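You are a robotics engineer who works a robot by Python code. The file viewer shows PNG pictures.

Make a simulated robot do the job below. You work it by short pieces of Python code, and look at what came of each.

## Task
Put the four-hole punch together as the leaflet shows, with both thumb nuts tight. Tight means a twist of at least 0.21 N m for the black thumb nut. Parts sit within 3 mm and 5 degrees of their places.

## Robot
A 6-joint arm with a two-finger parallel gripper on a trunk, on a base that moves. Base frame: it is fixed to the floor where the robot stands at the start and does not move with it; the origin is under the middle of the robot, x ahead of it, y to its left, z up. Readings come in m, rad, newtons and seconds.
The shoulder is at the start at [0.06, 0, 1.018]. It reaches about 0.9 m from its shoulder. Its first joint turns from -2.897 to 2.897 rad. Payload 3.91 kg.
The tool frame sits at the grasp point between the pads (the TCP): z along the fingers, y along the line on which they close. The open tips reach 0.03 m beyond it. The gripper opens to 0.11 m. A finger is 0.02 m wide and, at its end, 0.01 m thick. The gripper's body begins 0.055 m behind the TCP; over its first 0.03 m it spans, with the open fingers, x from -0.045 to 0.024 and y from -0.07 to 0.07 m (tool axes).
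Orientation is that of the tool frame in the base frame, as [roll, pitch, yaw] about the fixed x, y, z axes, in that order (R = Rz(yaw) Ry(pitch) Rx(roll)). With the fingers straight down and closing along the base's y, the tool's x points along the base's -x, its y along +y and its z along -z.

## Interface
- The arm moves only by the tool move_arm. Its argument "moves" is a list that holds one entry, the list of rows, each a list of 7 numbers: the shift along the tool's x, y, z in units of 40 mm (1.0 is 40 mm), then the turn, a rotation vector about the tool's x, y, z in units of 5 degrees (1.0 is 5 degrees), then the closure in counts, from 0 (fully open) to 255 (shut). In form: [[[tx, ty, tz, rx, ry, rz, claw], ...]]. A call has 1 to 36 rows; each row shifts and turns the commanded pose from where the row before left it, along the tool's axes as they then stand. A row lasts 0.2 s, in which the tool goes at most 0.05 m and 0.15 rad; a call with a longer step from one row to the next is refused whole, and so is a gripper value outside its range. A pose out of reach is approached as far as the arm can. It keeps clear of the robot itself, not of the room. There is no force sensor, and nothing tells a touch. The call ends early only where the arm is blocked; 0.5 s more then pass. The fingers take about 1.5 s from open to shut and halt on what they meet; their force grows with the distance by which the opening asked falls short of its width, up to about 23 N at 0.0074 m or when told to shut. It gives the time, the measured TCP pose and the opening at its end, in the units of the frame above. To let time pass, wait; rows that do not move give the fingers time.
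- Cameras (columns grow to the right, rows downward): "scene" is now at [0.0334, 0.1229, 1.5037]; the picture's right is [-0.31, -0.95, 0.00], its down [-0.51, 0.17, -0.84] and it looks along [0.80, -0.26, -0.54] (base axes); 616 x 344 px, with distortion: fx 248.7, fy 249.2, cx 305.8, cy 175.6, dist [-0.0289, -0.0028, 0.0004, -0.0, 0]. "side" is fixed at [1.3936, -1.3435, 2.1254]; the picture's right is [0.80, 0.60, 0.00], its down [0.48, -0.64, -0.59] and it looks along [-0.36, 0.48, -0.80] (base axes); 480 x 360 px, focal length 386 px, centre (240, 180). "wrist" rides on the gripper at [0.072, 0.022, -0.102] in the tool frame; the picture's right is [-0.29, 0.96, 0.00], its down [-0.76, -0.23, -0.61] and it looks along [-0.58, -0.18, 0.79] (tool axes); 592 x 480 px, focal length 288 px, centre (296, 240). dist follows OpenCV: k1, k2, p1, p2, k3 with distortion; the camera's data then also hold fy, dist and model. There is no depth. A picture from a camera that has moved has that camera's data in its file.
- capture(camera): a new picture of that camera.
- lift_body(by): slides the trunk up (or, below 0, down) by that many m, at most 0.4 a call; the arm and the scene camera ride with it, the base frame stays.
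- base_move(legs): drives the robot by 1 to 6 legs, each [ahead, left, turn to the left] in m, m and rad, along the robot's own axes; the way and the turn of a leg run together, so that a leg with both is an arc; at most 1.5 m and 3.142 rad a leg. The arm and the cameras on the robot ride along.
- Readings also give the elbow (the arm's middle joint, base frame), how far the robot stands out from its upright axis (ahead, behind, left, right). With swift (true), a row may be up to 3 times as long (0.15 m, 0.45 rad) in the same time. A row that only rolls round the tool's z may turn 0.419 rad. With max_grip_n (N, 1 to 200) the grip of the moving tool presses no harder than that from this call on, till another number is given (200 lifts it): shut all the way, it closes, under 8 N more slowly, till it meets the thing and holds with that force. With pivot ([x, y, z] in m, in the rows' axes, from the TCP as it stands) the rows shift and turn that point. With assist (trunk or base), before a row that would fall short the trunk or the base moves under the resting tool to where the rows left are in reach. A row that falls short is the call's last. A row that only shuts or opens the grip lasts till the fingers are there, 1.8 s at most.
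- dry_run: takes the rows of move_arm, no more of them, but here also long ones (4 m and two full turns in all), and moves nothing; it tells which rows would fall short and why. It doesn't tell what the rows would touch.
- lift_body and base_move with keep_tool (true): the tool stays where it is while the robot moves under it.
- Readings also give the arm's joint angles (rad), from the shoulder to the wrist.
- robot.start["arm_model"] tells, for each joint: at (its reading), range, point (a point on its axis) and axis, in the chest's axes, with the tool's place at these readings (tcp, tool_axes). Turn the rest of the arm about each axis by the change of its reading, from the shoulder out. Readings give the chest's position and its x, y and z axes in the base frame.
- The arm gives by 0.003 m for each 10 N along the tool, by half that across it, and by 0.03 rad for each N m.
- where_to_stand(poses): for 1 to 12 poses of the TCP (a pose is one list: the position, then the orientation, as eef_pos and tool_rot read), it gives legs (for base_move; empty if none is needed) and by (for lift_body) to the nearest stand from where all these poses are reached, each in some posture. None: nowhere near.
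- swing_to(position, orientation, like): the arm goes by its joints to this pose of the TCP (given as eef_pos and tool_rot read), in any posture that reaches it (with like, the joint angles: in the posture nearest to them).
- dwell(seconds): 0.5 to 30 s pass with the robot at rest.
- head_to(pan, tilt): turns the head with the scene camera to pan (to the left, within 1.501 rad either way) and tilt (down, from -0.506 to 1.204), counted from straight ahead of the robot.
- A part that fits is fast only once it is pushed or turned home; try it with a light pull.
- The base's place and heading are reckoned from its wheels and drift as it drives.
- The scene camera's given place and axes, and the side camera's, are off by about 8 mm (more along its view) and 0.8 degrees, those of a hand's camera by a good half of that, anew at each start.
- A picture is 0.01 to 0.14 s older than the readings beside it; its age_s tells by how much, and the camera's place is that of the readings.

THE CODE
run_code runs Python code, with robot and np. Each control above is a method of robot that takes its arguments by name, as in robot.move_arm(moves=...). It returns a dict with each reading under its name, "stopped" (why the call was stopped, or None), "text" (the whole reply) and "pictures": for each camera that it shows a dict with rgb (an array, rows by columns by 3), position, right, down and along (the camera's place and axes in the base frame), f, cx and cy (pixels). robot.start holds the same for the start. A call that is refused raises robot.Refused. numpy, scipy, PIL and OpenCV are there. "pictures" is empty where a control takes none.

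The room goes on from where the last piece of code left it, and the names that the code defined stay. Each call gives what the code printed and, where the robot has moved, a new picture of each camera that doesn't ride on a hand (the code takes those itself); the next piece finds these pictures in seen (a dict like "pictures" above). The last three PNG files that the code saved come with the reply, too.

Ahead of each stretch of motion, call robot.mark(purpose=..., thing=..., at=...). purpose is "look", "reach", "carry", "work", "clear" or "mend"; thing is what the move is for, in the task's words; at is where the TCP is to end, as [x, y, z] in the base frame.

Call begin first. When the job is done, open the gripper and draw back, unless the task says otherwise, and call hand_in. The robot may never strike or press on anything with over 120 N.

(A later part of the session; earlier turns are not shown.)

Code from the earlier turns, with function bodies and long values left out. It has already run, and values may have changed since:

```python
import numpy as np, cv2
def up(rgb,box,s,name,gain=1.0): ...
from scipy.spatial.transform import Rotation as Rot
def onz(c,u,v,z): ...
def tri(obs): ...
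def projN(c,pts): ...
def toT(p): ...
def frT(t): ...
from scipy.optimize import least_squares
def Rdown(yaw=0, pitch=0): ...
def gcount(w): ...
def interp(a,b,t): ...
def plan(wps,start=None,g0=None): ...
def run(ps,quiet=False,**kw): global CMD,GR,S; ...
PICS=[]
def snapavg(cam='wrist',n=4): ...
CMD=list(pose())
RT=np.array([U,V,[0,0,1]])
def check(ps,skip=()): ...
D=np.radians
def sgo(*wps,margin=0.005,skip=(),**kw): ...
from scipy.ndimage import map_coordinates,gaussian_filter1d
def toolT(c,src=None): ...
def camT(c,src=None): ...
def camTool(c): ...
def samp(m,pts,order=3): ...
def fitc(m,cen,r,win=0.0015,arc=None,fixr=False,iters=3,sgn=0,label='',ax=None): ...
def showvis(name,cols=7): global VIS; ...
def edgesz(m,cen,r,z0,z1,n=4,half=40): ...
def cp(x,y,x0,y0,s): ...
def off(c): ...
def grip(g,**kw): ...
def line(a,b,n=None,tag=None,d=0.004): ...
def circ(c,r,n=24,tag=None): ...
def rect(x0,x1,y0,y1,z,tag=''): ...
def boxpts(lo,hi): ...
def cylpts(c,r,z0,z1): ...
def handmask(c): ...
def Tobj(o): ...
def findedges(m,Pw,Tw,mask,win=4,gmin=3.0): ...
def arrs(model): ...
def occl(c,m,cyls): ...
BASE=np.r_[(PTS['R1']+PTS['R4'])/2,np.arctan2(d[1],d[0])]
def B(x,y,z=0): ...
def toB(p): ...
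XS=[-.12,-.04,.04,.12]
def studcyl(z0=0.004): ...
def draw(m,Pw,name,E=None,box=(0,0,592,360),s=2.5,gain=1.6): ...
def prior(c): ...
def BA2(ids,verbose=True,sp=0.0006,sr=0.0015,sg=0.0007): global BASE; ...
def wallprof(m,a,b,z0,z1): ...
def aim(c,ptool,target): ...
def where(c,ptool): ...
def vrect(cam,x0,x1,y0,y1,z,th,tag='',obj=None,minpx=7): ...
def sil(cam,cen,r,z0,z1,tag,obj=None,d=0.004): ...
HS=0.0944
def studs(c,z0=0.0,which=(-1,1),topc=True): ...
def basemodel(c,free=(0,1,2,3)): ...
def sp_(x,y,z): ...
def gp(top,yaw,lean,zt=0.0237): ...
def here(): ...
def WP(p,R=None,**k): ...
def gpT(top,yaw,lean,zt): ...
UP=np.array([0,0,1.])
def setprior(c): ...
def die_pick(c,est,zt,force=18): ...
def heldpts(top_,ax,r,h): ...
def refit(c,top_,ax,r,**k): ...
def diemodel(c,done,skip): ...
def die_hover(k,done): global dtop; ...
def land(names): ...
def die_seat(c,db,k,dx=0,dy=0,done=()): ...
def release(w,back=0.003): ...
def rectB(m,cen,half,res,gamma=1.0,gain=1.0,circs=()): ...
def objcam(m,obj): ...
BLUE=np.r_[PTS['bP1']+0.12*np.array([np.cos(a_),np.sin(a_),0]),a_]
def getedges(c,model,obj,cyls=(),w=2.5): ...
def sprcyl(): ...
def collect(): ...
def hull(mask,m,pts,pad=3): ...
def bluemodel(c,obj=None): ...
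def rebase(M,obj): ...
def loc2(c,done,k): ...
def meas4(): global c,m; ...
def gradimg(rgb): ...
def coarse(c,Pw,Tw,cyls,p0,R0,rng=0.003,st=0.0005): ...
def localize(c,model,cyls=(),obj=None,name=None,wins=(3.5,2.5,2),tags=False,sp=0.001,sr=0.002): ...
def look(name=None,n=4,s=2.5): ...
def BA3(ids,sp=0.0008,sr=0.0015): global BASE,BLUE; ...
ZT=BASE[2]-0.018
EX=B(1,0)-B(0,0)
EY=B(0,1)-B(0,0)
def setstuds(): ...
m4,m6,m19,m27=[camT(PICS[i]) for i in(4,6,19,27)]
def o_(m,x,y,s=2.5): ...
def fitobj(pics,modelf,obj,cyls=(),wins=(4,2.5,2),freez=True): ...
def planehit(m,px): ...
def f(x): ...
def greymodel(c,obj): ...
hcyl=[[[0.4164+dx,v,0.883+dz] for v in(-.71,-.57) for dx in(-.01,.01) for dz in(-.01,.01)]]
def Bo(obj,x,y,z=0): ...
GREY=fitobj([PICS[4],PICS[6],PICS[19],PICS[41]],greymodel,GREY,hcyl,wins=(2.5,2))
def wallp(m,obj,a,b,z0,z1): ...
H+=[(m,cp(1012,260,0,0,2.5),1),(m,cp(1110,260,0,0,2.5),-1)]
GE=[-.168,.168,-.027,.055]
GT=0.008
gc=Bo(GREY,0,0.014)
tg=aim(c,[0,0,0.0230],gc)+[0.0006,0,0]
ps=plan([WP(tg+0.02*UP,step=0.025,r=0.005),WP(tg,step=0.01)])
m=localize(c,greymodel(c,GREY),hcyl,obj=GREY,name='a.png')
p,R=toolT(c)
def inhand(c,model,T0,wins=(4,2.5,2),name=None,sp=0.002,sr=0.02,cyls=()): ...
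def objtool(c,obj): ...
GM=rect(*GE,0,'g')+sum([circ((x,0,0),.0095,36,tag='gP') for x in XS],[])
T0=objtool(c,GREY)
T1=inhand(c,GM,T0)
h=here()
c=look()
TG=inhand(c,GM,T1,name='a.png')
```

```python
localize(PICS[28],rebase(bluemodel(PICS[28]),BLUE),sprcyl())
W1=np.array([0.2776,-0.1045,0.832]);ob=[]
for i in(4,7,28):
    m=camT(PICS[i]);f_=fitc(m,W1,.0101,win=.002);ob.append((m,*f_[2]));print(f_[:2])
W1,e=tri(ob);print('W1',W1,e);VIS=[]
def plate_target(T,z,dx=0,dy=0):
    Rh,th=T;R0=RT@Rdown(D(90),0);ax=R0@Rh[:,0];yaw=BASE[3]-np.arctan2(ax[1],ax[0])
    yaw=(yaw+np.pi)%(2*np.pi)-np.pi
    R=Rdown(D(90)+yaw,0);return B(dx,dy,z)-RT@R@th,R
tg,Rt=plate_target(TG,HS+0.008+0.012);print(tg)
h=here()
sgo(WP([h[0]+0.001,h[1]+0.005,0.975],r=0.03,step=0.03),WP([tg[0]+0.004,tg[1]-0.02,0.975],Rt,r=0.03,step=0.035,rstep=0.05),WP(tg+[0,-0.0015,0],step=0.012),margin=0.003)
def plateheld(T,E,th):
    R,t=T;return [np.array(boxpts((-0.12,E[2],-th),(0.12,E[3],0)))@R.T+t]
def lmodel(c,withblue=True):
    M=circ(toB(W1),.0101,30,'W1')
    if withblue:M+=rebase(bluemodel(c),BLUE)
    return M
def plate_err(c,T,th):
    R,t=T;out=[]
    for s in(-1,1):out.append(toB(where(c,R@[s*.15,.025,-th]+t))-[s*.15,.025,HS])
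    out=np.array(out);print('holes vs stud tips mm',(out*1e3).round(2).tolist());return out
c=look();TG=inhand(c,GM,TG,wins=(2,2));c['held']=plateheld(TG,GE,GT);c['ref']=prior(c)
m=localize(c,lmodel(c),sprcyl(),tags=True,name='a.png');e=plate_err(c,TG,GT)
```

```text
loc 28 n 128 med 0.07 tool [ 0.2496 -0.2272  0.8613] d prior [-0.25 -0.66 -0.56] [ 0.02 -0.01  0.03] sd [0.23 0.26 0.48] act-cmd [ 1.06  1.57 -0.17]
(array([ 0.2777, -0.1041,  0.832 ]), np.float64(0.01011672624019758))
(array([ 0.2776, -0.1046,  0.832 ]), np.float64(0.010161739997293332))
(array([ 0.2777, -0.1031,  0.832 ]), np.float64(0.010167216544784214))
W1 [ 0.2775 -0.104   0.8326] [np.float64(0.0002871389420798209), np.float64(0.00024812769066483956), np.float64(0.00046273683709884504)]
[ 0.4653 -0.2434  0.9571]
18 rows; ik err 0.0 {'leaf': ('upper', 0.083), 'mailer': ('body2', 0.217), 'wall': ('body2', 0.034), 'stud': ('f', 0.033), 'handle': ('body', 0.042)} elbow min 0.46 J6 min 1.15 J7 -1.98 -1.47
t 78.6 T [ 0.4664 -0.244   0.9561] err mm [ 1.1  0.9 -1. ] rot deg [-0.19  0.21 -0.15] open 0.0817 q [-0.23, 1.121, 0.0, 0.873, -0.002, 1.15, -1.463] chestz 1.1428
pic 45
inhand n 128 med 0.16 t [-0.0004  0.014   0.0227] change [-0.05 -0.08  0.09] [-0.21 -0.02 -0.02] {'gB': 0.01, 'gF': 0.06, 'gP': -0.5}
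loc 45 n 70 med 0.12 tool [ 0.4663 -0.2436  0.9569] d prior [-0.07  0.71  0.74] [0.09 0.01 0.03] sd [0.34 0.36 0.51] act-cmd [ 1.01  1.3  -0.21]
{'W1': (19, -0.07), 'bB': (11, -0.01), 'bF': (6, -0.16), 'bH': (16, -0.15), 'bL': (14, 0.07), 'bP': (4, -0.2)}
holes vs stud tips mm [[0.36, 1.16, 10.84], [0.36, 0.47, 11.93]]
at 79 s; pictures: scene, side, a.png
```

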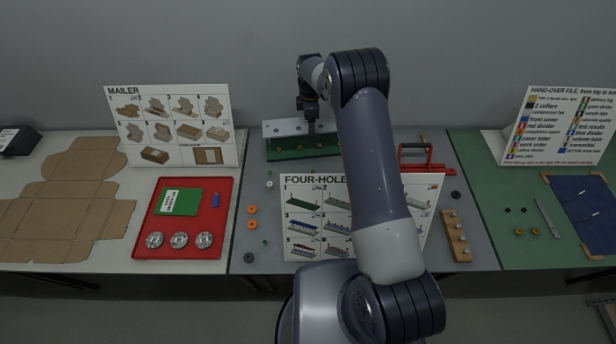

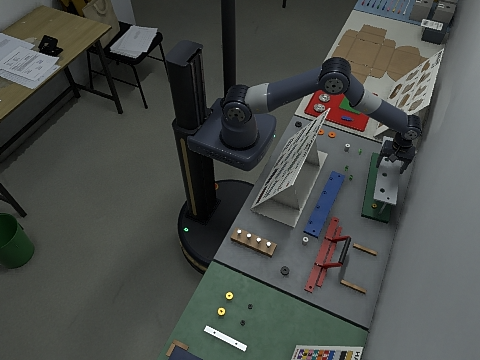

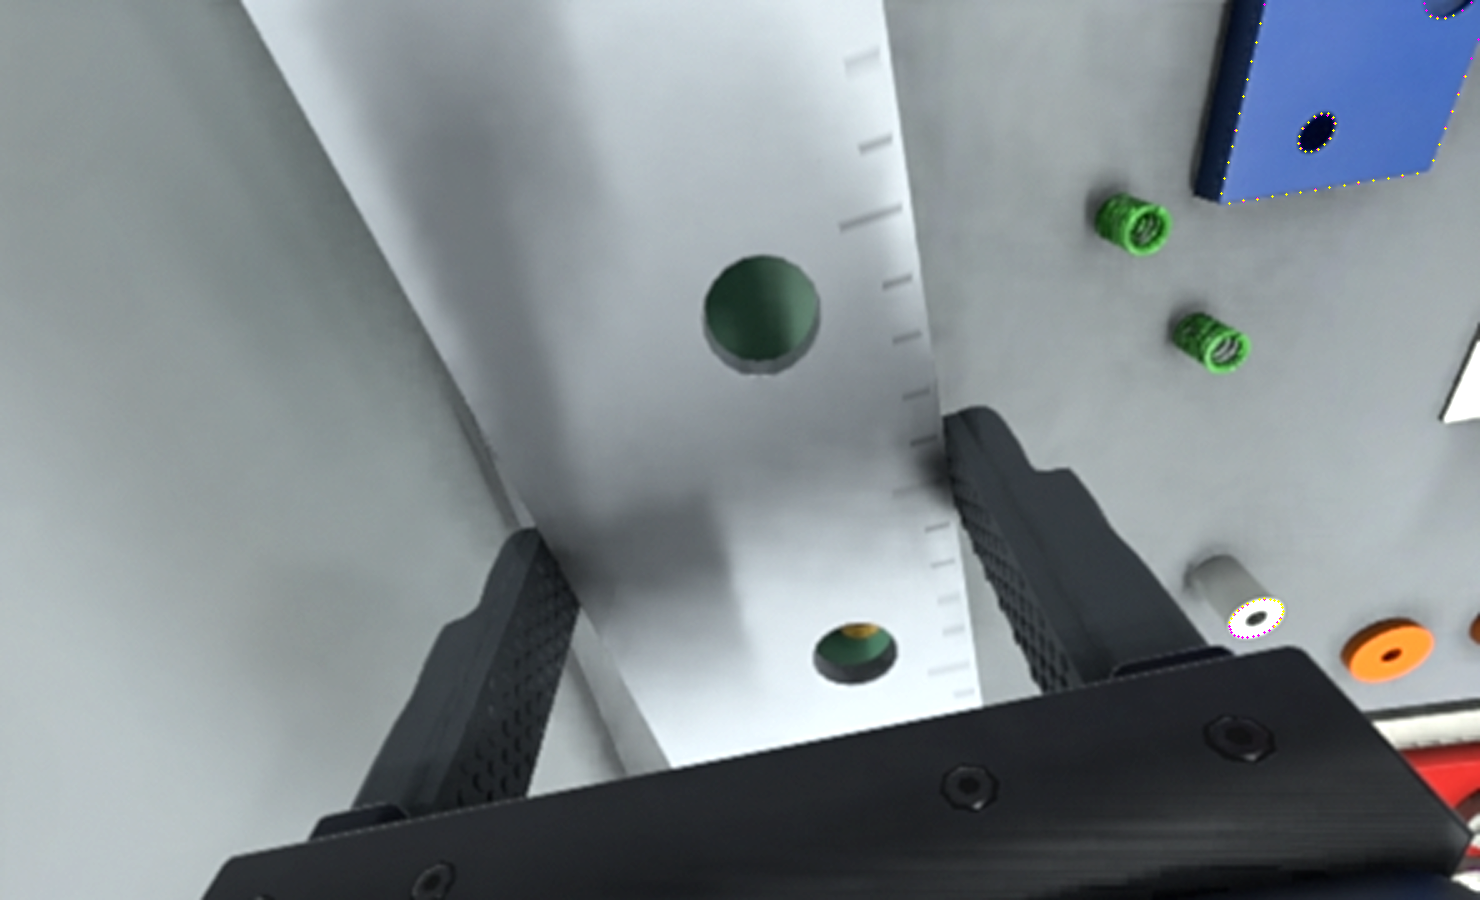

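```python
def plate_move(e,z,gain=1.0,yawgain=1.0,step=0.005):
    mid=e.mean(0);dyaw=-(e[1,1]-e[0,1])/0.3*yawgain
    return WP(here()-gain*(mid[0]*EX+mid[1]*EY)+(z-mid[2])*UP,Rot.from_euler('z',dyaw).as_matrix()@CMD[1],step=step)
def gmeas(name=None):
    global c,m,TG
    c=look();TG=inhand(c,GM,TG,wins=(3,2));c['held']=plateheld(TG,GE,GT);c['ref']=prior(c)
    m=localize(c,lmodel(c),sprcyl(),name=name);return plate_err(c,TG,GT)
sgo(plate_move(e,0.002));e=gmeas()
if np.linalg.norm(e[:,:2],axis=1).max()<0.001:
    sgo(plate_move(e,-0.006,0.5,0.5,step=0.002));e=gmeas('a.png')
cs=snapavg('side',4);up(cs['rgb'],(345,125,420,235),10,'b.png',1.5)
```

```text
2 rows; ik err 0.0 {'leaf': ('fore', 0.152), 'mailer': ('body2', 0.217), 'wall': ('body2', 0.055), 'stud': ('f', 0.135), 'handle': ('cam', 0.282)} elbow min 0.89 J6 min 1.12 J7 -1.47 -1.47
t 79.4 T [ 0.4627 -0.2431  0.9454] err mm [-1.8  1.6 -2.3] rot deg [-0.19  0.21 -0.28] open 0.0817 q [-0.23, 1.134, 0.0, 0.878, -0.002, 1.133, -1.463] chestz 1.1428
pic 46
inhand n 127 med 0.17 t [-0.0004  0.014   0.0227] change [ 0.01  0.01 -0.01] [ 0.01 -0.   -0.01] {'gB': -0.0, 'gF': 0.06, 'gP': -0.45}
loc 46 n 56 med 0.09 tool [ 0.4653 -0.2428  0.9471] d prior [1.35 0.44 1.03] [0.09 0.01 0.02] sd [0.36 0.36 0.56] act-cmd [ 0.9   1.79 -0.65]
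holes vs stud tips mm [[-0.51, 0.22, 1.09], [-0.51, -0.29, 2.06]]
5 rows; ik err 0.0 {'leaf': ('fore', 0.148), 'mailer': ('body2', 0.217), 'wall': ('body2', 0.055), 'stud': ('body', 0.132), 'handle': ('cam', 0.278)} elbow min 0.89 J6 min 1.11 J7 -1.47 -1.47
t 80.6 T [ 0.4643 -0.2437  0.9395] err mm [-0.2  1.2 -0.6] rot deg [-0.19  0.21 -0.33] open 0.0817 q [-0.23, 1.145, 0.0, 0.878, -0.002, 1.121, -1.463] chestz 1.1427
pic 47
inhand n 127 med 0.17 t [-0.0004  0.0141  0.0227] change [ 0.01  0.01 -0.  ] [ 0.03  0.   -0.  ] {'gB': 0.01, 'gF': 0.08, 'gP': -0.46}
loc 47 n 48 med 0.12 tool [ 0.4654 -0.2437  0.94  ] d prior [0.2  0.43 0.47] [ 0.06  0.02 -0.01] sd [0.38 0.35 0.58] act-cmd [ 0.9   1.2  -0.13]
holes vs stud tips mm [[0.36, 0.28, -6.02], [0.36, -0.5, -4.92]]
pic 48
at 81 s; pictures: scene, side, a.png, b.png
```

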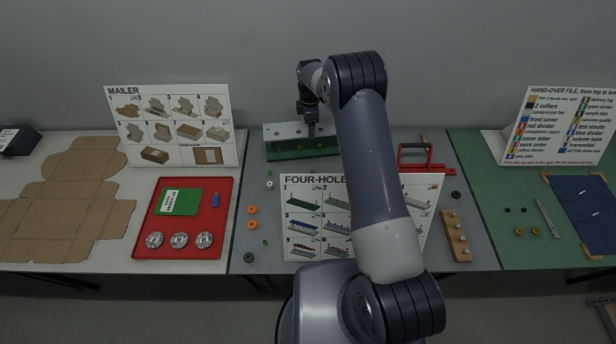

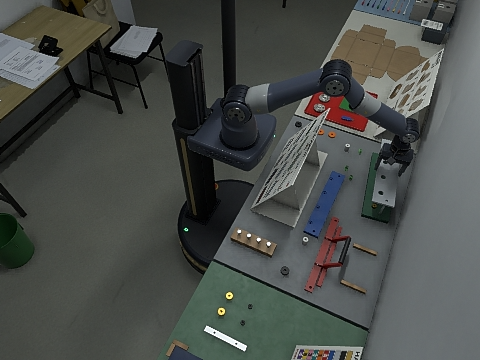

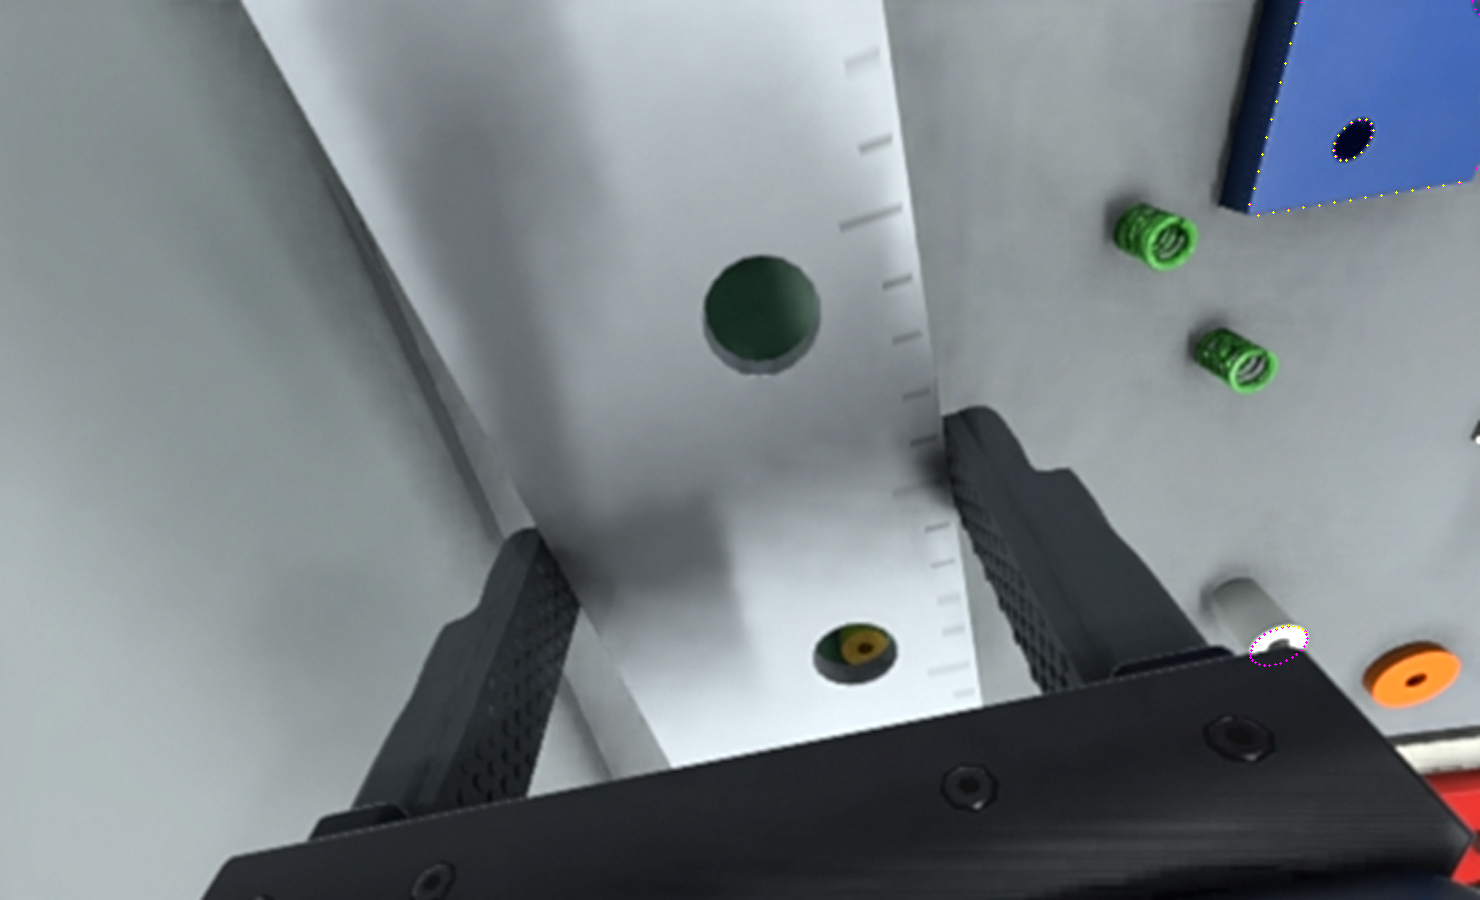

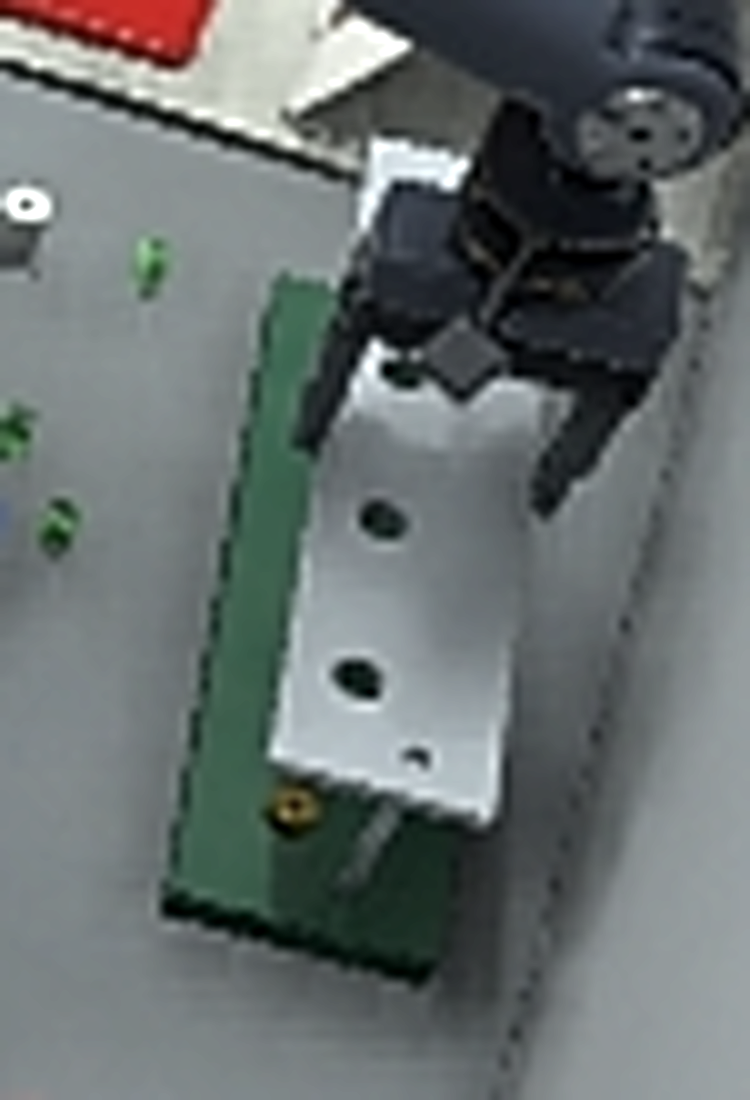

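```python
zrel=e[:,2].mean()+HS
sgo(WP(here()-0.02*UP,step=0.006,r=0.005),WP(here()-(zrel-0.0115)*UP,step=0.014))
c=look();TG=inhand(c,GM,TG,wins=(3,2));c['held']=plateheld(TG,GE,GT);c['ref']=prior(c)
m=localize(c,lmodel(c)+vrect(camT(c),-.17,.17,-.04,.065,0,.018),sprcyl(),name='a.png',tags=True);e=plate_err(c,TG,GT);print(e[:,2]+HS)
```

```text
9 rows; ik err 0.0 {'leaf': ('fore', 0.108), 'mailer': ('body2', 0.217), 'wall': ('body2', 0.055), 'stud': ('cam', 0.074), 'handle': ('cam', 0.242)} elbow min 0.86 J6 min 1.0 J7 -1.47 -1.47
t 82.8 T [ 0.4658 -0.2436  0.8614] err mm [ 1.3  1.3 -1.3] rot deg [-0.19  0.21 -0.33] open 0.0817 q [-0.23, 1.286, 0.0, 0.852, -0.002, 1.007, -1.463] chestz 1.1428
pic 49
inhand n 129 med 0.16 t [-0.0002  0.0141  0.0226] change [ 0.18  0.07 -0.09] [ 0.07  0.34 -0.02] {'gB': 0.03, 'gF': 0.1, 'gP': -0.35}
loc 49 n 16 med 0.16 tool [ 0.4656 -0.2439  0.862 ] d prior [-0.15 -0.02  0.03] [-0.    0.   -0.01] sd [0.29 0.99 0.98] act-cmd [ 1.07  0.93 -0.73]
{'F': (16, -0.0)}
holes vs stud tips mm [[0.91, 0.24, -84.94], [0.89, -0.28, -81.79]]
[0.0095 0.0126]
at 83 s; pictures: scene, side, a.png
```

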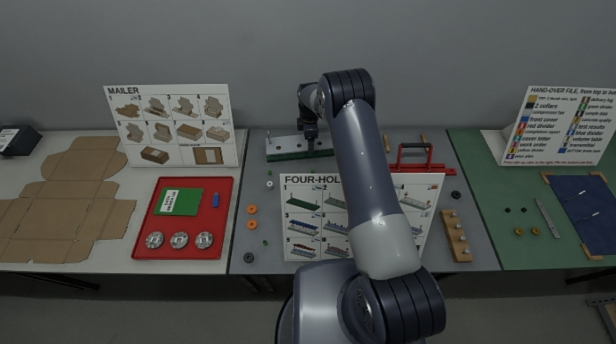

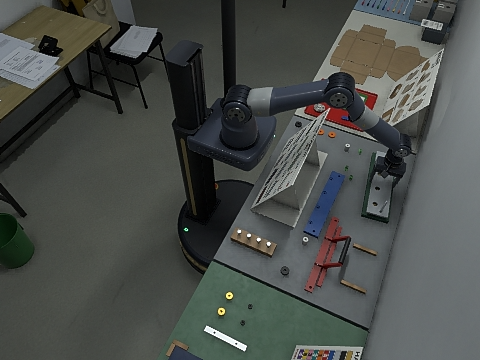

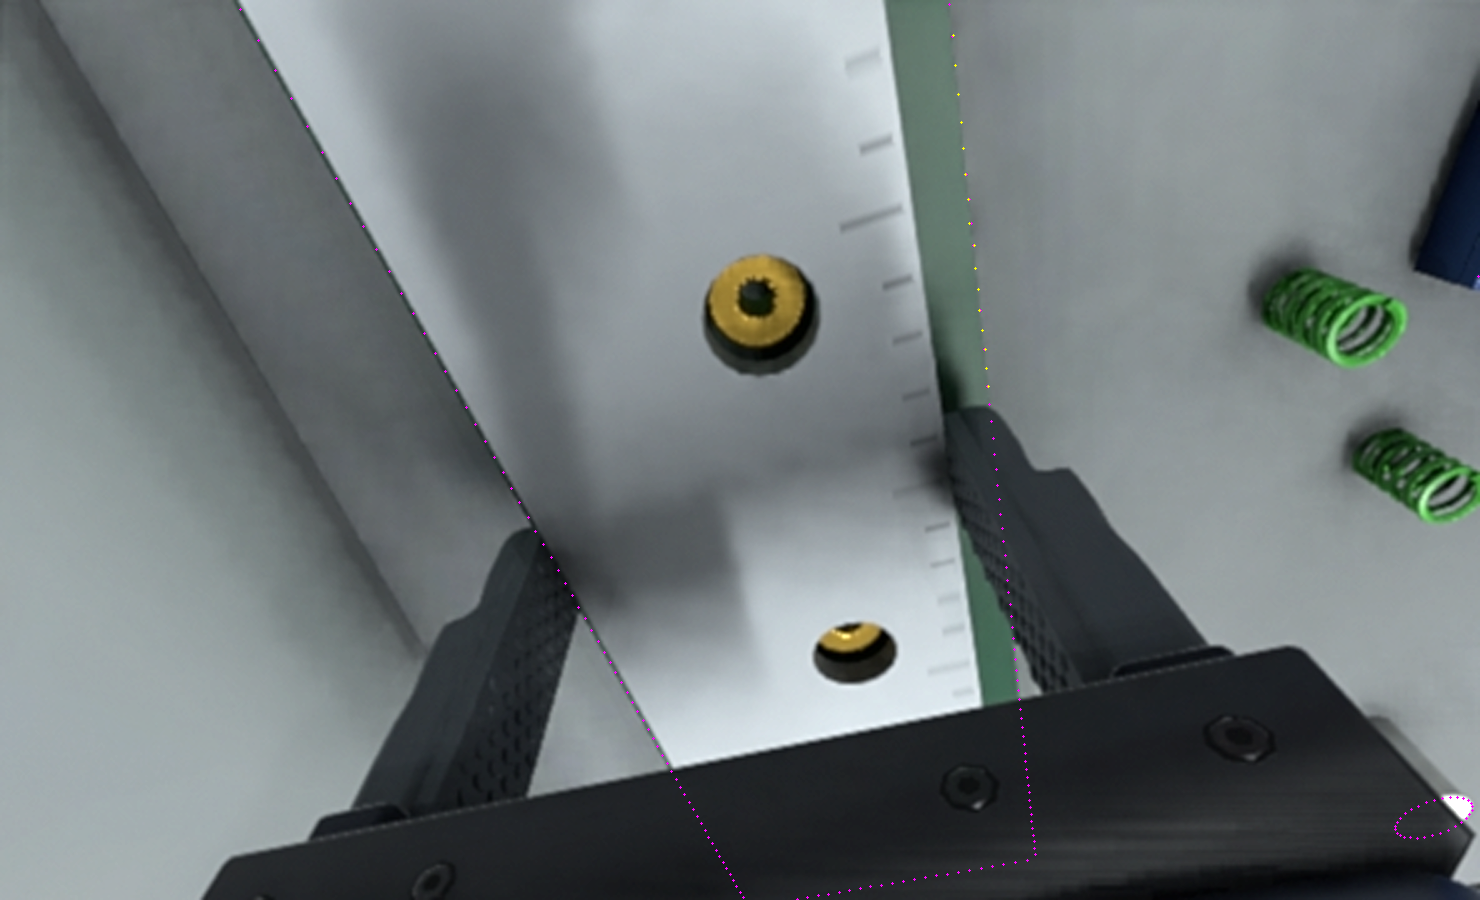

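```python
sgo(WP(here()-0.0125*UP,step=0.003))
c=look();TG=inhand(c,GM,TG,wins=(3,2));c['held']=[];c['ref']=prior(c)
m=localize(c,[x for x in vrect(camT(c),-.17,.17,-.04,.065,0,.018)],sprcyl(),name='a.png',tags=True);e=plate_err(c,TG,GT);print(e[:,2]+HS)
```

```text
6 rows; ik err 0.0 {'leaf': ('fore', 0.102), 'mailer': ('wrist', 0.218), 'wall': ('body2', 0.055), 'stud': ('cam', 0.068), 'handle': ('cam', 0.238)} elbow min 0.85 J6 min 0.98 J7 -1.47 -1.47
t 84.1 T [ 0.4661 -0.2447  0.8554] err mm [1.6 0.2 5.2] rot deg [-0.34 -0.08 -0.22] open 0.0817 q [-0.23, 1.302, 0.0, 0.841, -0.005, 1.0, -1.461] chestz 1.1428
pic 50
inhand n 130 med 0.14 t [-0.0002  0.0141  0.0226] change [ 0.03 -0.03  0.  ] [0.1  0.67 0.04] {'gB': 0.01, 'gF': -0.01, 'gP': -0.39}
loc 50 n 53 med 0.22 tool [ 0.4667 -0.2444  0.8598] d prior [0.79 0.1  3.89] [ 0.11 -0.01 -0.25] sd [0.19 0.99 0.17] act-cmd [2.22 0.45 9.58]
{'B': (37, 0.21), 'F': (16, 0.09)}
holes vs stud tips mm [[1.82, 2.1, -89.09], [1.72, 0.3, -81.87]]
[0.0053 0.0125]
at 84 s; pictures: scene, side, a.png
```

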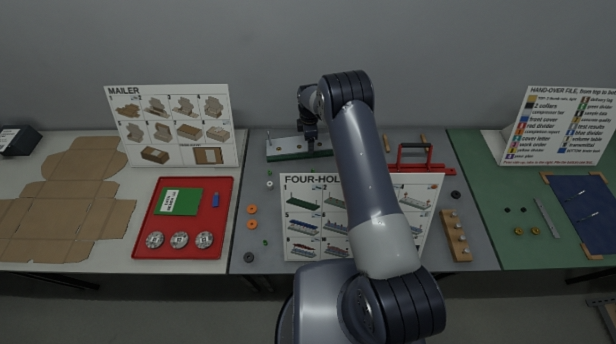

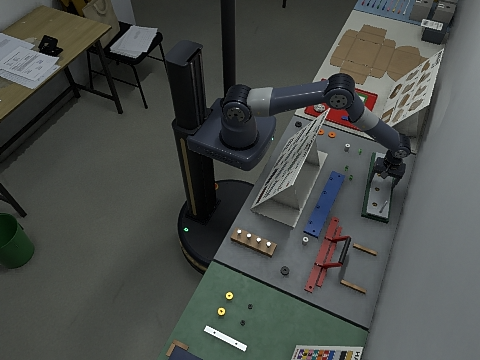

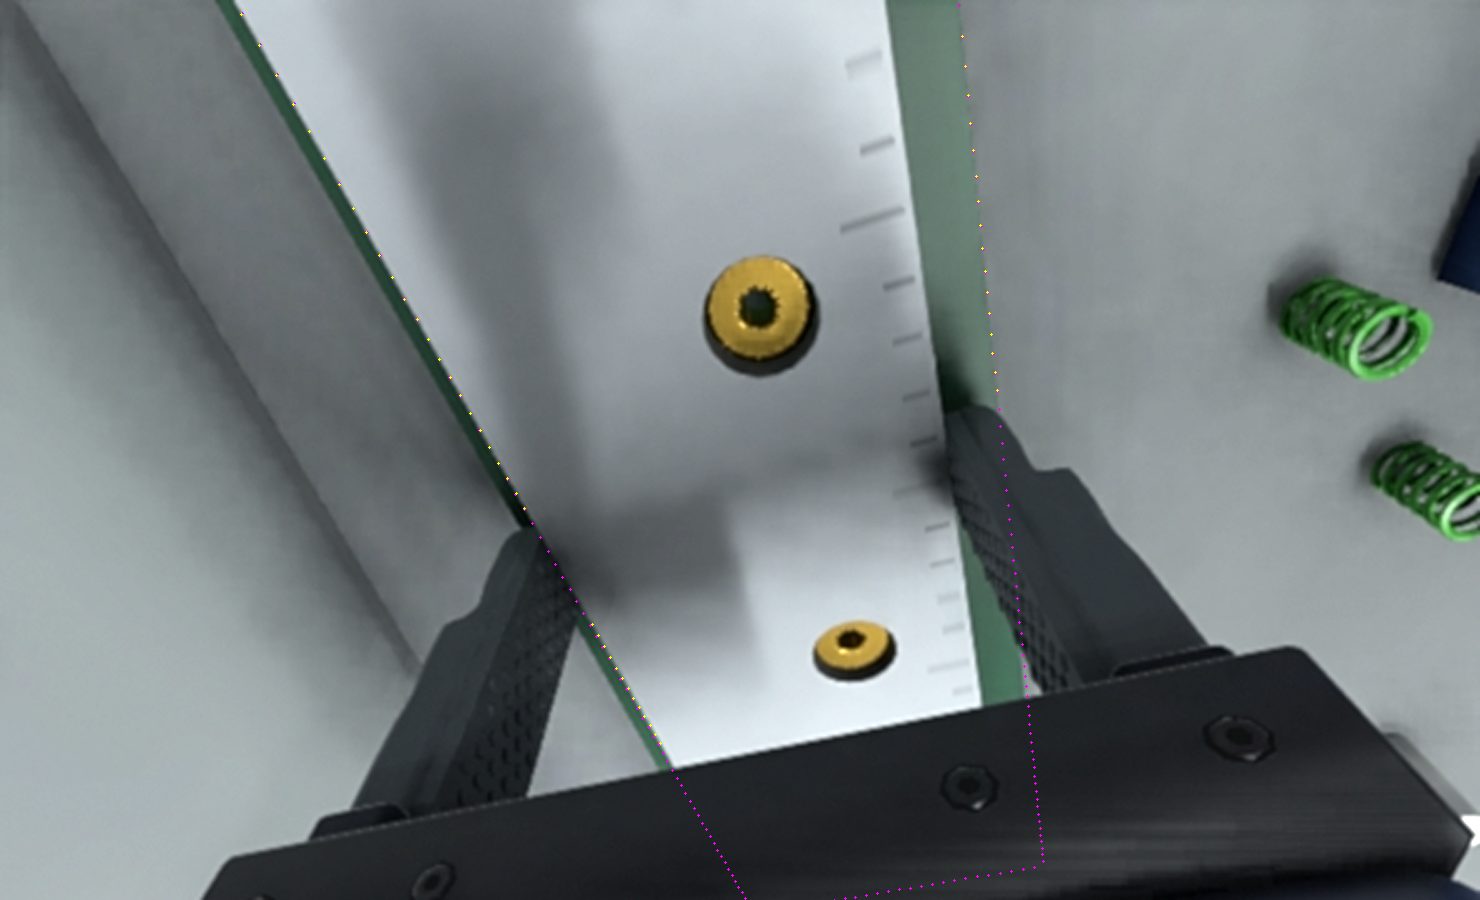

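```python
h=here();Rz=lambda a:Rot.from_euler('z',D(a)).as_matrix()
robot.mark(purpose='work',thing='grey plate',at=list(frT(h)))
sgo(WP(h+0.004*UP),WP(h+0.004*UP-0.0018*EX+0.0005*EY,Rz(0.45)@CMD[1],step=0.001),WP(h+0.0005*UP-0.0018*EX+0.0005*EY,step=0.002))
def gmeas2(name):
    global c,m,TG
    c=look();TG=inhand(c,GM,TG,wins=(3,2));c['held']=[np.array(boxpts((-0.12,GE[2]+.002,0),(0.12,GE[3]-.001,0)))@TG[0].T+TG[1]];c['ref']=prior(c)
    m=localize(c,vrect(camT(c),-.17,.17,-.04,.065,0,.018),sprcyl(),name=name,tags=True);e=plate_err(c,TG,GT);print(e[:,2]+HS);return e
e=gmeas2('a.png')
```

```text
5 rows; ik err 0.0 {'leaf': ('fore', 0.101), 'mailer': ('wrist', 0.216), 'wall': ('body2', 0.055), 'stud': ('cam', 0.069), 'handle': ('cam', 0.24)} elbow min 0.84 J6 min 0.99 J7 -1.48 -1.47
t 85.4 T [ 0.4653 -0.2429  0.8515] err mm [0.5 0.2 0.8] rot deg [-0.01  0.21 -0.32] open 0.0817 q [-0.23, 1.307, 0.0, 0.843, 0.0, 0.993, -1.471] chestz 1.1432
pic 51
inhand n 129 med 0.16 t [-0.0002  0.0139  0.0223] change [-0.04 -0.18 -0.29] [-0.79 -1.09  0.13] {'gB': -0.02, 'gF': -0.09, 'gP': -0.17}
loc 51 n 48 med 0.09 tool [ 0.4657 -0.2432  0.8509] d prior [ 0.56  0.07 -0.76] [ 0.01 -0.   -0.01] sd [0.18 0.99 0.15] act-cmd [ 0.91 -0.2   0.25]
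{'B': (33, -0.0), 'F': (15, -0.05)}
holes vs stud tips mm [[0.03, -0.21, -94.43], [0.03, 0.81, -94.36]]
[-0.  0.]
at 85 s; pictures: scene, side, a.png
```

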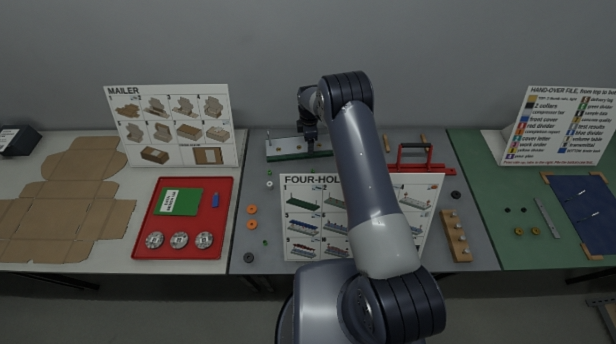

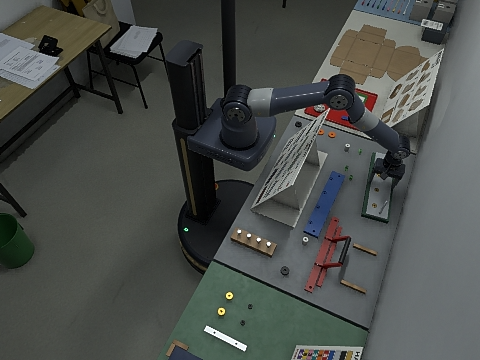

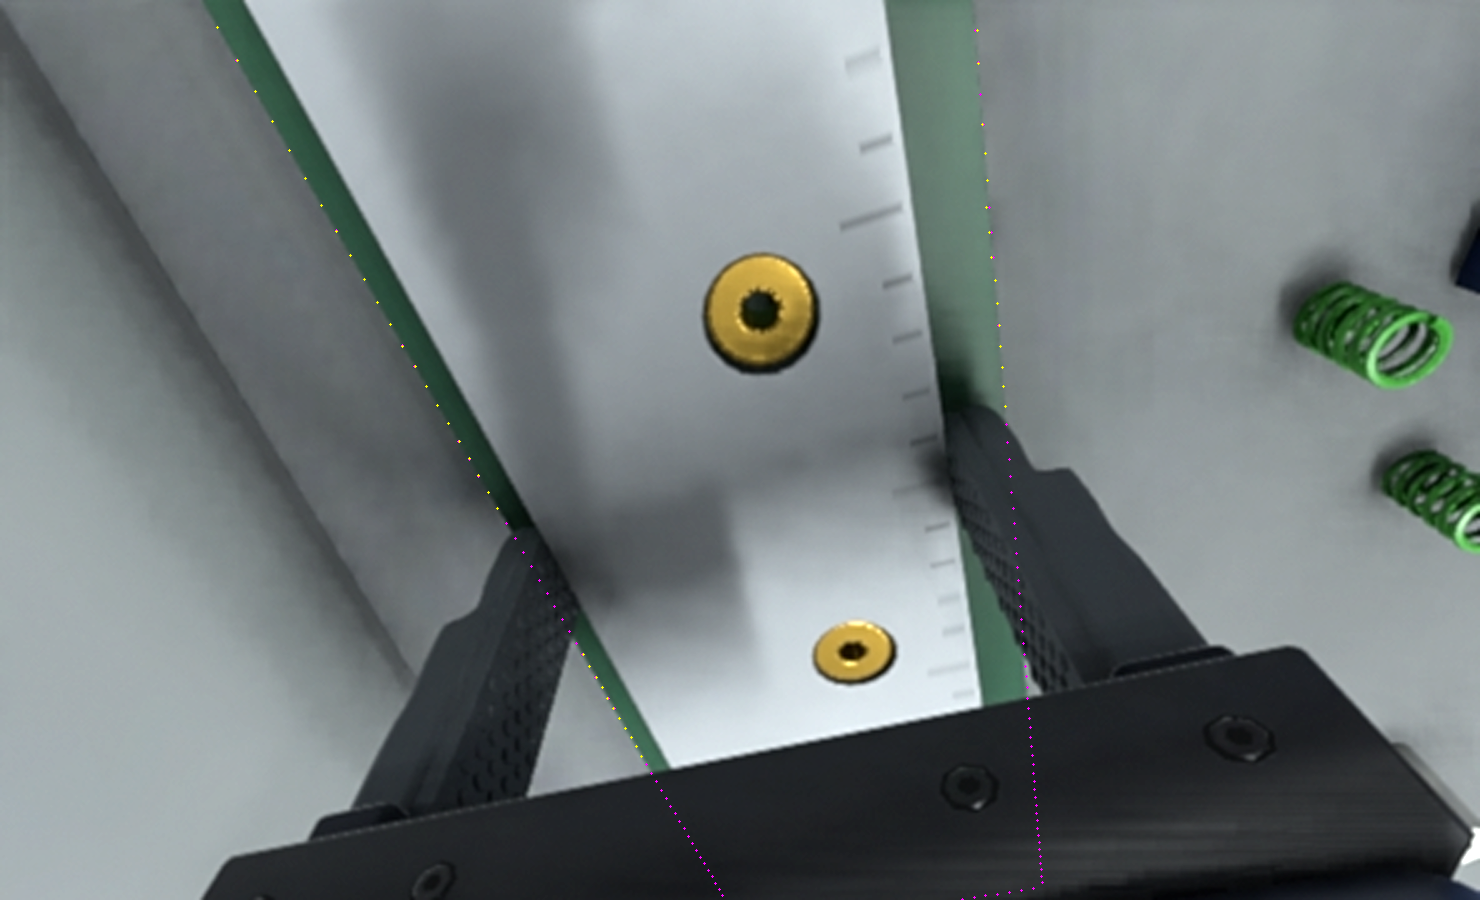

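```python
h=here()
robot.mark(purpose='clear',thing='grey plate',at=list(frT(h+0.05*UP)))
grip(gcount(0.094))
O1=np.array([0.190,-0.048,ZT+0.007]);O2=np.array([0.134,-0.055,ZT+0.007])
robot.mark(purpose='reach',thing='orange spacer',at=list(frT(O1+0.025*UP)))
sgo(WP(h+0.07*UP,r=0.04,step=0.035),WP([0.31,-0.13,0.93],Rdown(D(45),0),g=gcount(0.05),r=0.06),WP(O1+[0.003,0,0.095],Rdown(0,0),r=0.025),WP(O1+[0,-0.001,0.055],step=0.025))
c=look('a.png');m=setprior(c)
f_=fitc(m,O1,.017,win=.004,label='O1');print(f_);f_=fitc(m,f_[0],.0044,label='O1');print(f_,edgesz(m,f_[0],.017,ZT-.005,ZT+.012));showvis('b.png')
```

```text
t 86.0 T [ 0.4648 -0.2409  0.85  ] err mm [ 0.1  2.1 -0.7] rot deg [0.01 0.16 0.13] open 0.0937 q [-0.232, 1.311, 0.0, 0.84, 0.0, 0.993, -1.478] chestz 1.1432
16 rows; ik err 0.0 {'leaf': ('cam', 0.021), 'mailer': ('f', 0.166), 'wall': ('body', 0.055), 'stud': ('cam', 0.078), 'handle': ('cam', 0.246)} elbow min 0.86 J6 min 0.61 J7 -1.48 0.81
t 89.7 T [ 0.1905 -0.0463  0.8626] err mm [ 0.5  2.7 -1.5] rot deg [-0.21  0.02  0.09] open 0.0504 q [-0.81, 1.016, 0.0, 1.508, 0.0, 0.621, 0.813] chestz 1.1423
pic 52
(array([ 0.1889, -0.0465,  0.8091]), np.float64(0.01688173922216379), array([297.8356, 181.1998]), 0.048026556340844545)
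(array([ 0.189 , -0.0466,  0.8091]), np.float64(0.004344752885360573), array([297.8343, 181.3772]), 0.04360535209833472) [(0.813, 0.3), (0.8091, 2.91), (0.8019, 1.82)]
at 90 s; pictures: scene, side, a.png, b.png
```

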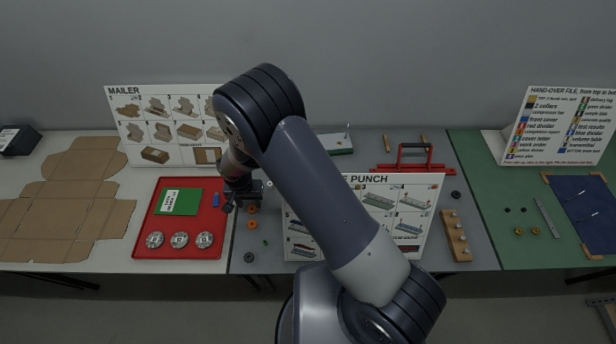

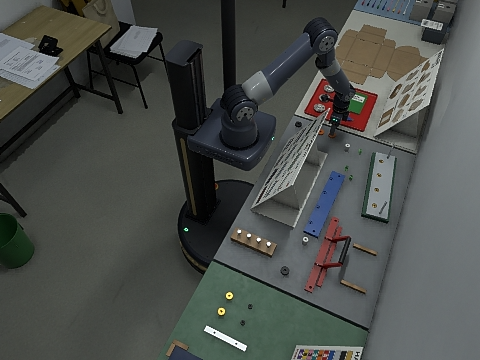

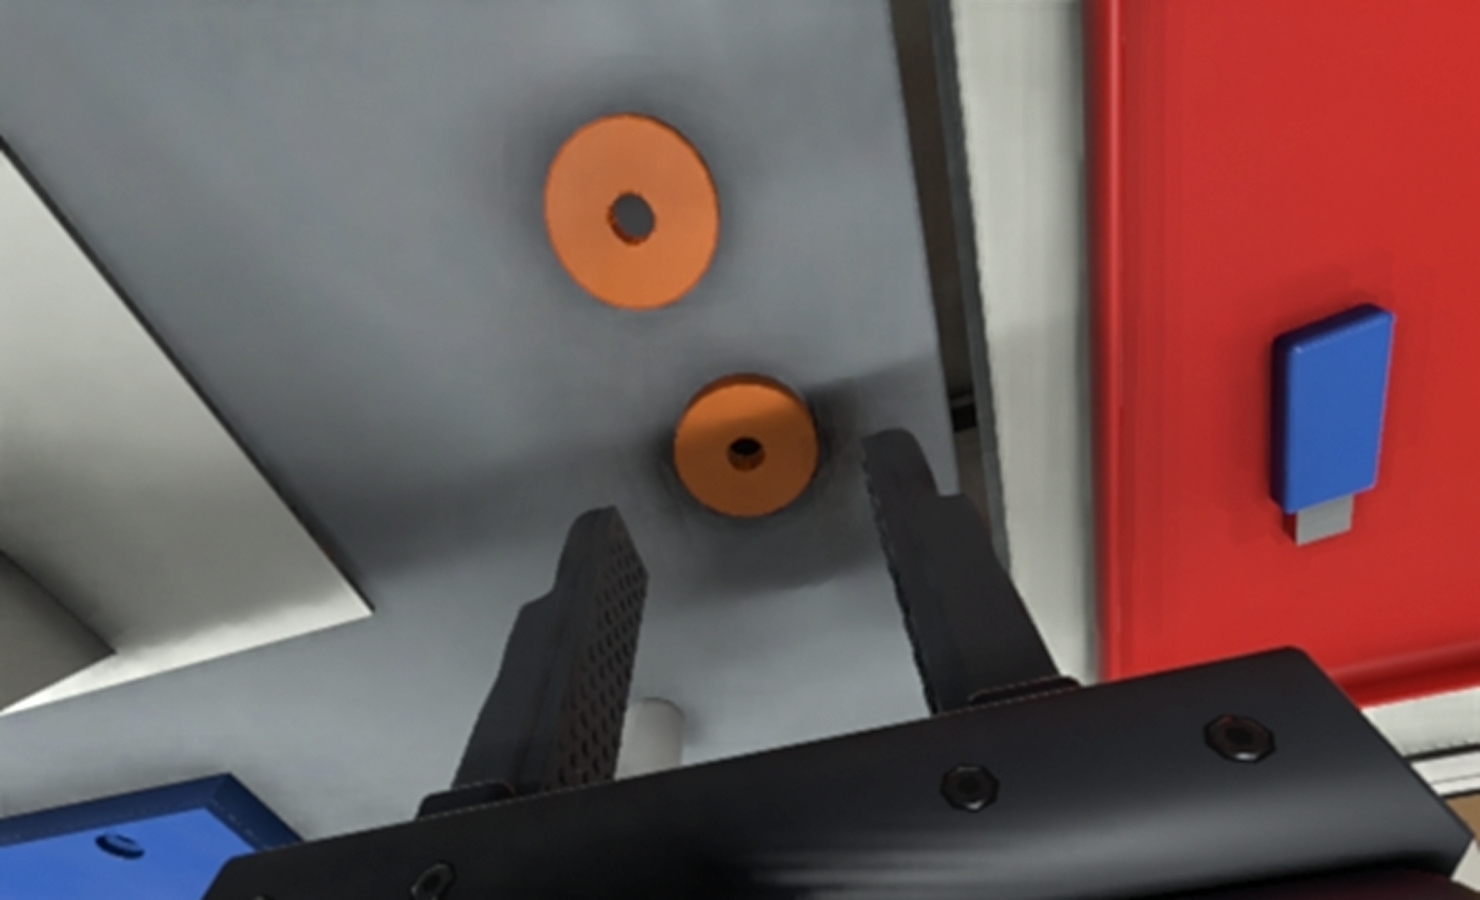

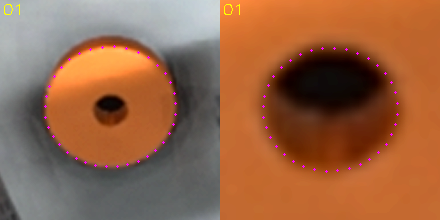

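```python
COFF=np.array([0.0006,0.0014,-0.0005])
def prior(c):
    a=(toT(c['tool'][0]),RT@c['tool'][1]);b=toolT(c,'given');p,R=interp(a,b,0.5)
    if 'cmd' in c:
        q=c['cmd']+COFF;p=np.where(np.abs(q-p)<0.0025,(p+q)/2,p)
    return p,R
def ring_pick(c,est,ro,ri,zt,force=22,step=0.012):
    m=camT(c);b=fitc(m,est,ro,win=.003,label='part')[0]
    if ri:b=fitc(m,b,ri,label='part')[0]
    tg=aim(c,[0,0,zt],b);print('part at',b)
    sgo(WP(tg,step=step));grip(255,max_grip_n=force)
    c=look();m=setprior(c);b2=fitc(m,b,ri or ro,label='held')[0];p,R=toolT(c)
    top_=R.T@(b2-p);ax=R.T@UP;print('in hand',top_,ax,'shift',(b2-b)*1e3)
    return top_,ax
GREY=BASE+[0,0,0.008,0]
def stackmodel(c,stage,z0):
    m=camT(c);M=vrect(m,-.17,.17,-.04,.065,0,.018)
    if stage=='grey':
        M=[x for x in M if x[2] in('F','B','Fb','Bb') or x[2].endswith('b')]
        M+=rebase([x for x in vrect(m,*GE,0,GT,'g',obj=GREY,minpx=5) if not x[2].endswith('b')]+sum([circ((x,0,0),.0095,tag='gP') for x in XS],[]),GREY)
    return M+studs(c,z0)
m=setprior(c);otop,oax=ring_pick(c,f_[0],.0169,.0044,0.0245)
h=here();R=CMD[1];ob_=otop-oax*.007
tg=B(-.15,.025,HS+0.006)-RT@R@ob_-COFF
robot.mark(purpose='carry',thing='orange spacer',at=list(frT(B(-.15,.025,0.045))))
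sgo(WP(h+[0.005,0,0.09],r=0.05,step=0.035),WP(tg+[-0.04,0.007,0.028],r=0.04),WP(tg+0.012*UP,r=0.01,step=0.025),WP(tg,step=0.008))
def ring_meas(s,ri,ro,hh,z0,stage='grey',name=None,extra=()):
    global c,m,otop
    c=look();c['held']=heldpts(otop,oax,ro+.0005,hh);c['ref']=prior(c)
    m=localize(c,stackmodel(c,stage,z0)+list(extra),name=name,tags=True);otop=refit(c,otop,oax,ri)
    e=toB(where(c,otop-oax*hh))-[s*.15,.025,HS];print('bore vs stud tip',e*1e3,'in hand',otop);return e
e=ring_meas(-1,.0044,.017,.007,.009,name='a.png');showvis('b.png')
```

```text
part at [ 0.1892 -0.0471  0.8091]
3 rows; ik err 0.0 {'leaf': ('fore', 0.053), 'mailer': ('body', 0.164), 'wall': ('wrist', 0.337), 'stud': ('body', 0.218), 'handle': ('body2', 0.498)} elbow min 1.5 J6 min 0.56 J7 0.81 0.81
t 91.5 T [ 0.1903 -0.0465  0.8341] err mm [ 1.6  2.3 -0.5] rot deg [-0.21  0.02  0.09] open 0.0504 q [-0.813, 1.086, 0.0, 1.489, 0.0, 0.571, 0.815] chestz 1.1423
t 92.3 T [ 0.1904 -0.0465  0.8327] err mm [ 1.7  2.3 -1.9] rot deg [-0.35  0.11  0.09] open 0.033 q [-0.812, 1.087, 0.0, 1.487, -0.002, 0.572, 0.815] chestz 1.1423
pic 53
in hand [-0.0004  0.0002  0.0245] [ 0.0032 -0.0063 -1.    ] shift [ 1.1008 -0.2525  0.    ]
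12 rows; ik err 0.0 {'leaf': ('body2', 0.05), 'mailer': ('body2', 0.058), 'wall': ('wrist', 0.076), 'stud': ('f', 0.009), 'handle': ('body', 0.44)} elbow min 0.61 J6 min 0.59 J7 0.46 0.81
t 95.6 T [ 0.4559 -0.0926  0.9517] err mm [ 0.9  1.9 -0.8] rot deg [-0.35  0.11  0.09] open 0.033 q [-0.461, 1.264, 0.0, 0.595, -0.003, 1.286, 0.464] chestz 1.1427
pic 54
loc 54 n 271 med 0.23 tool [ 0.4556 -0.0931  0.9517] d prior [-0.39  0.2  -0.27] [0.02 0.04 0.  ] sd [0.28 0.14 0.41] act-cmd [ 0.57  1.36 -0.83]
{'B': (59, 0.15), 'S-1a': (11, -0.13), 'S-1b': (11, -0.15), 'S1a': (7, -0.16), 'S1b': (11, 0.26), 'gB': (64, -0.34), 'gP': (96, -0.36), 'gR': (12, -0.01)}
bore vs stud tip [ 0.1258 -0.2754  5.6726] in hand [-0.0003  0.0002  0.0245]
at 96 s; pictures: scene, side, a.png, b.png
```

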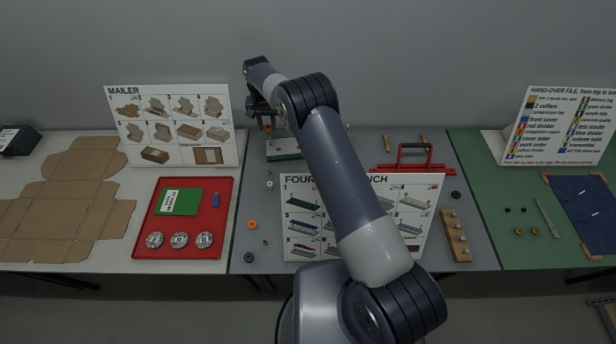

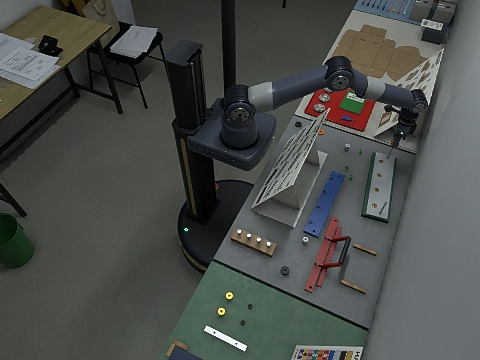

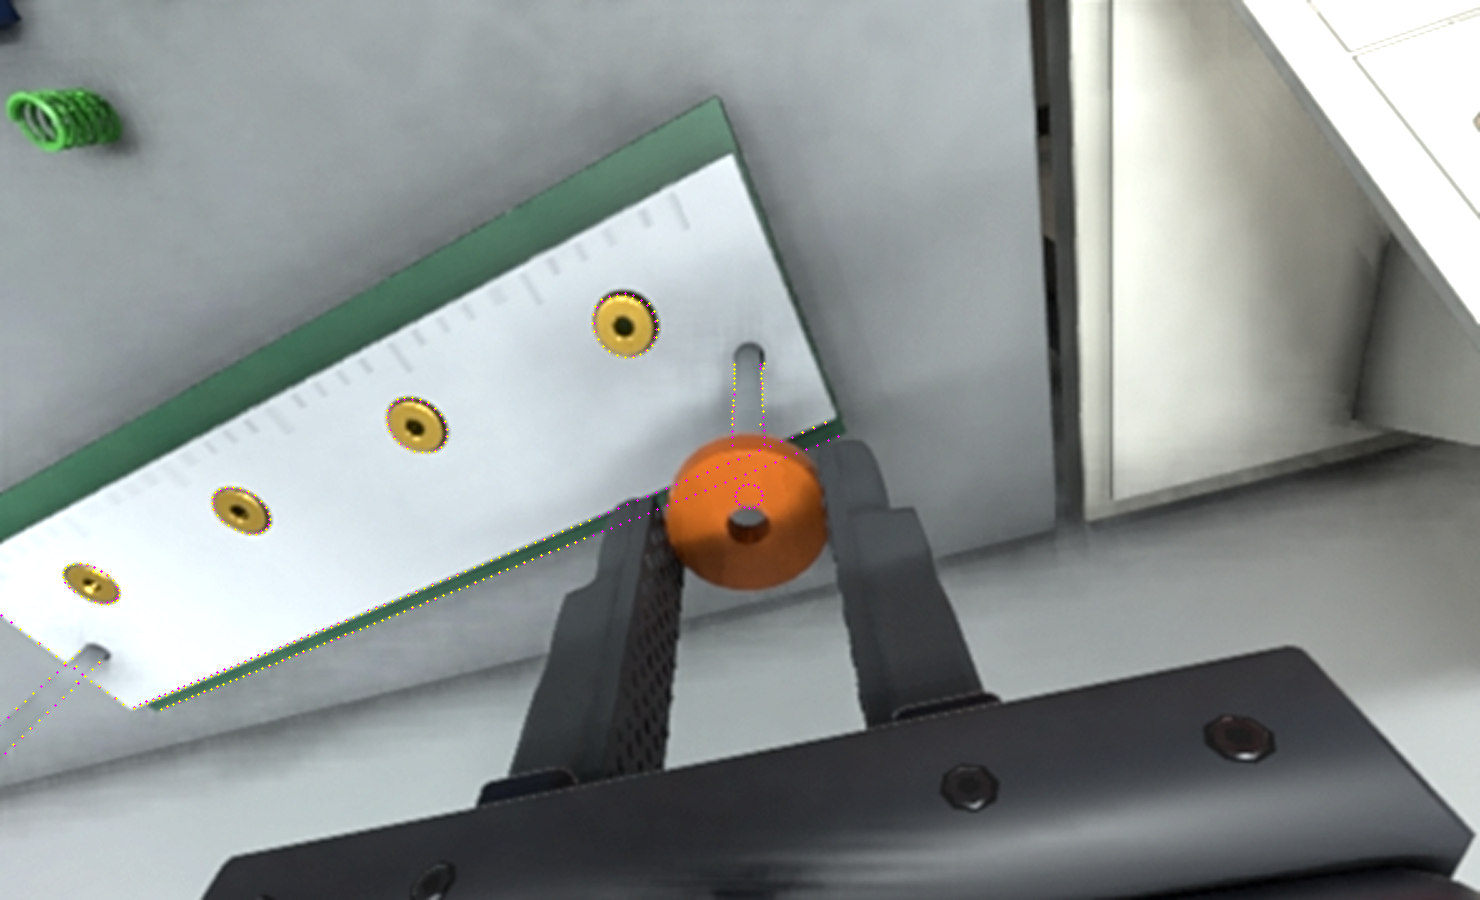

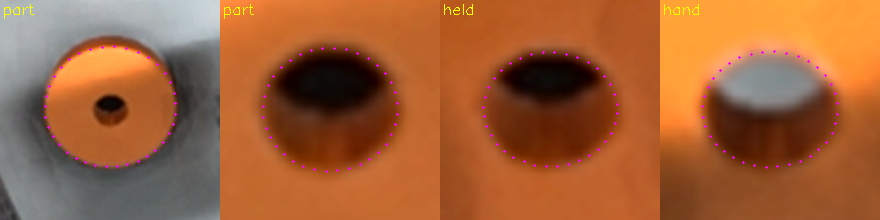

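```python
sgo(WP(here()-e[0]*EX-e[1]*EY-(e[2]+0.005)*UP,step=0.003))
o0=otop.copy();e=ring_meas(-1,.0044,.017,.007,.009);up(c['rgb'],(255,160,345,250),10,'a.png',1.5)
if e[2]<-0.0038 and np.linalg.norm(otop-o0)<0.0006:
    dz=e[2]+HS-0.008-0.0035
    sgo(WP(here()-dz*UP,step=0.016),skip=('stud',))
    e=ring_meas(-1,.0044,.017,.007,.02,name='b.png');print('gap',e[2]+HS-0.008)
VIS=[]
```

```text
5 rows; ik err 0.0 {'leaf': ('fore', 0.119), 'mailer': ('body2', 0.057), 'wall': ('wrist', 0.076), 'stud': ('f', 0.0), 'handle': ('body', 0.437)} elbow min 0.61 J6 min 1.26 J7 0.46 0.46
Traceback (most recent call last):
  File "code71", line 2, in <module>
    sgo(WP(here()-e[0]*EX-e[1]*EY-(e[2]+0.005)*UP,step=0.003))
    ~~~^^^^^^^^^^^^^^^^^^^^^^^^^^^^^^^^^^^^^^^^^^^^^^^^^^^^^^^
  File "code13", line 50, in sgo
    if m<margin or e>1e-3:raise RuntimeError('clearance')
                          ^^^^^^^^^^^^^^^^^^^^^^^^^^^^^^^
RuntimeError: clearance
at 96 s; pictures: none, as the robot has not moved
```

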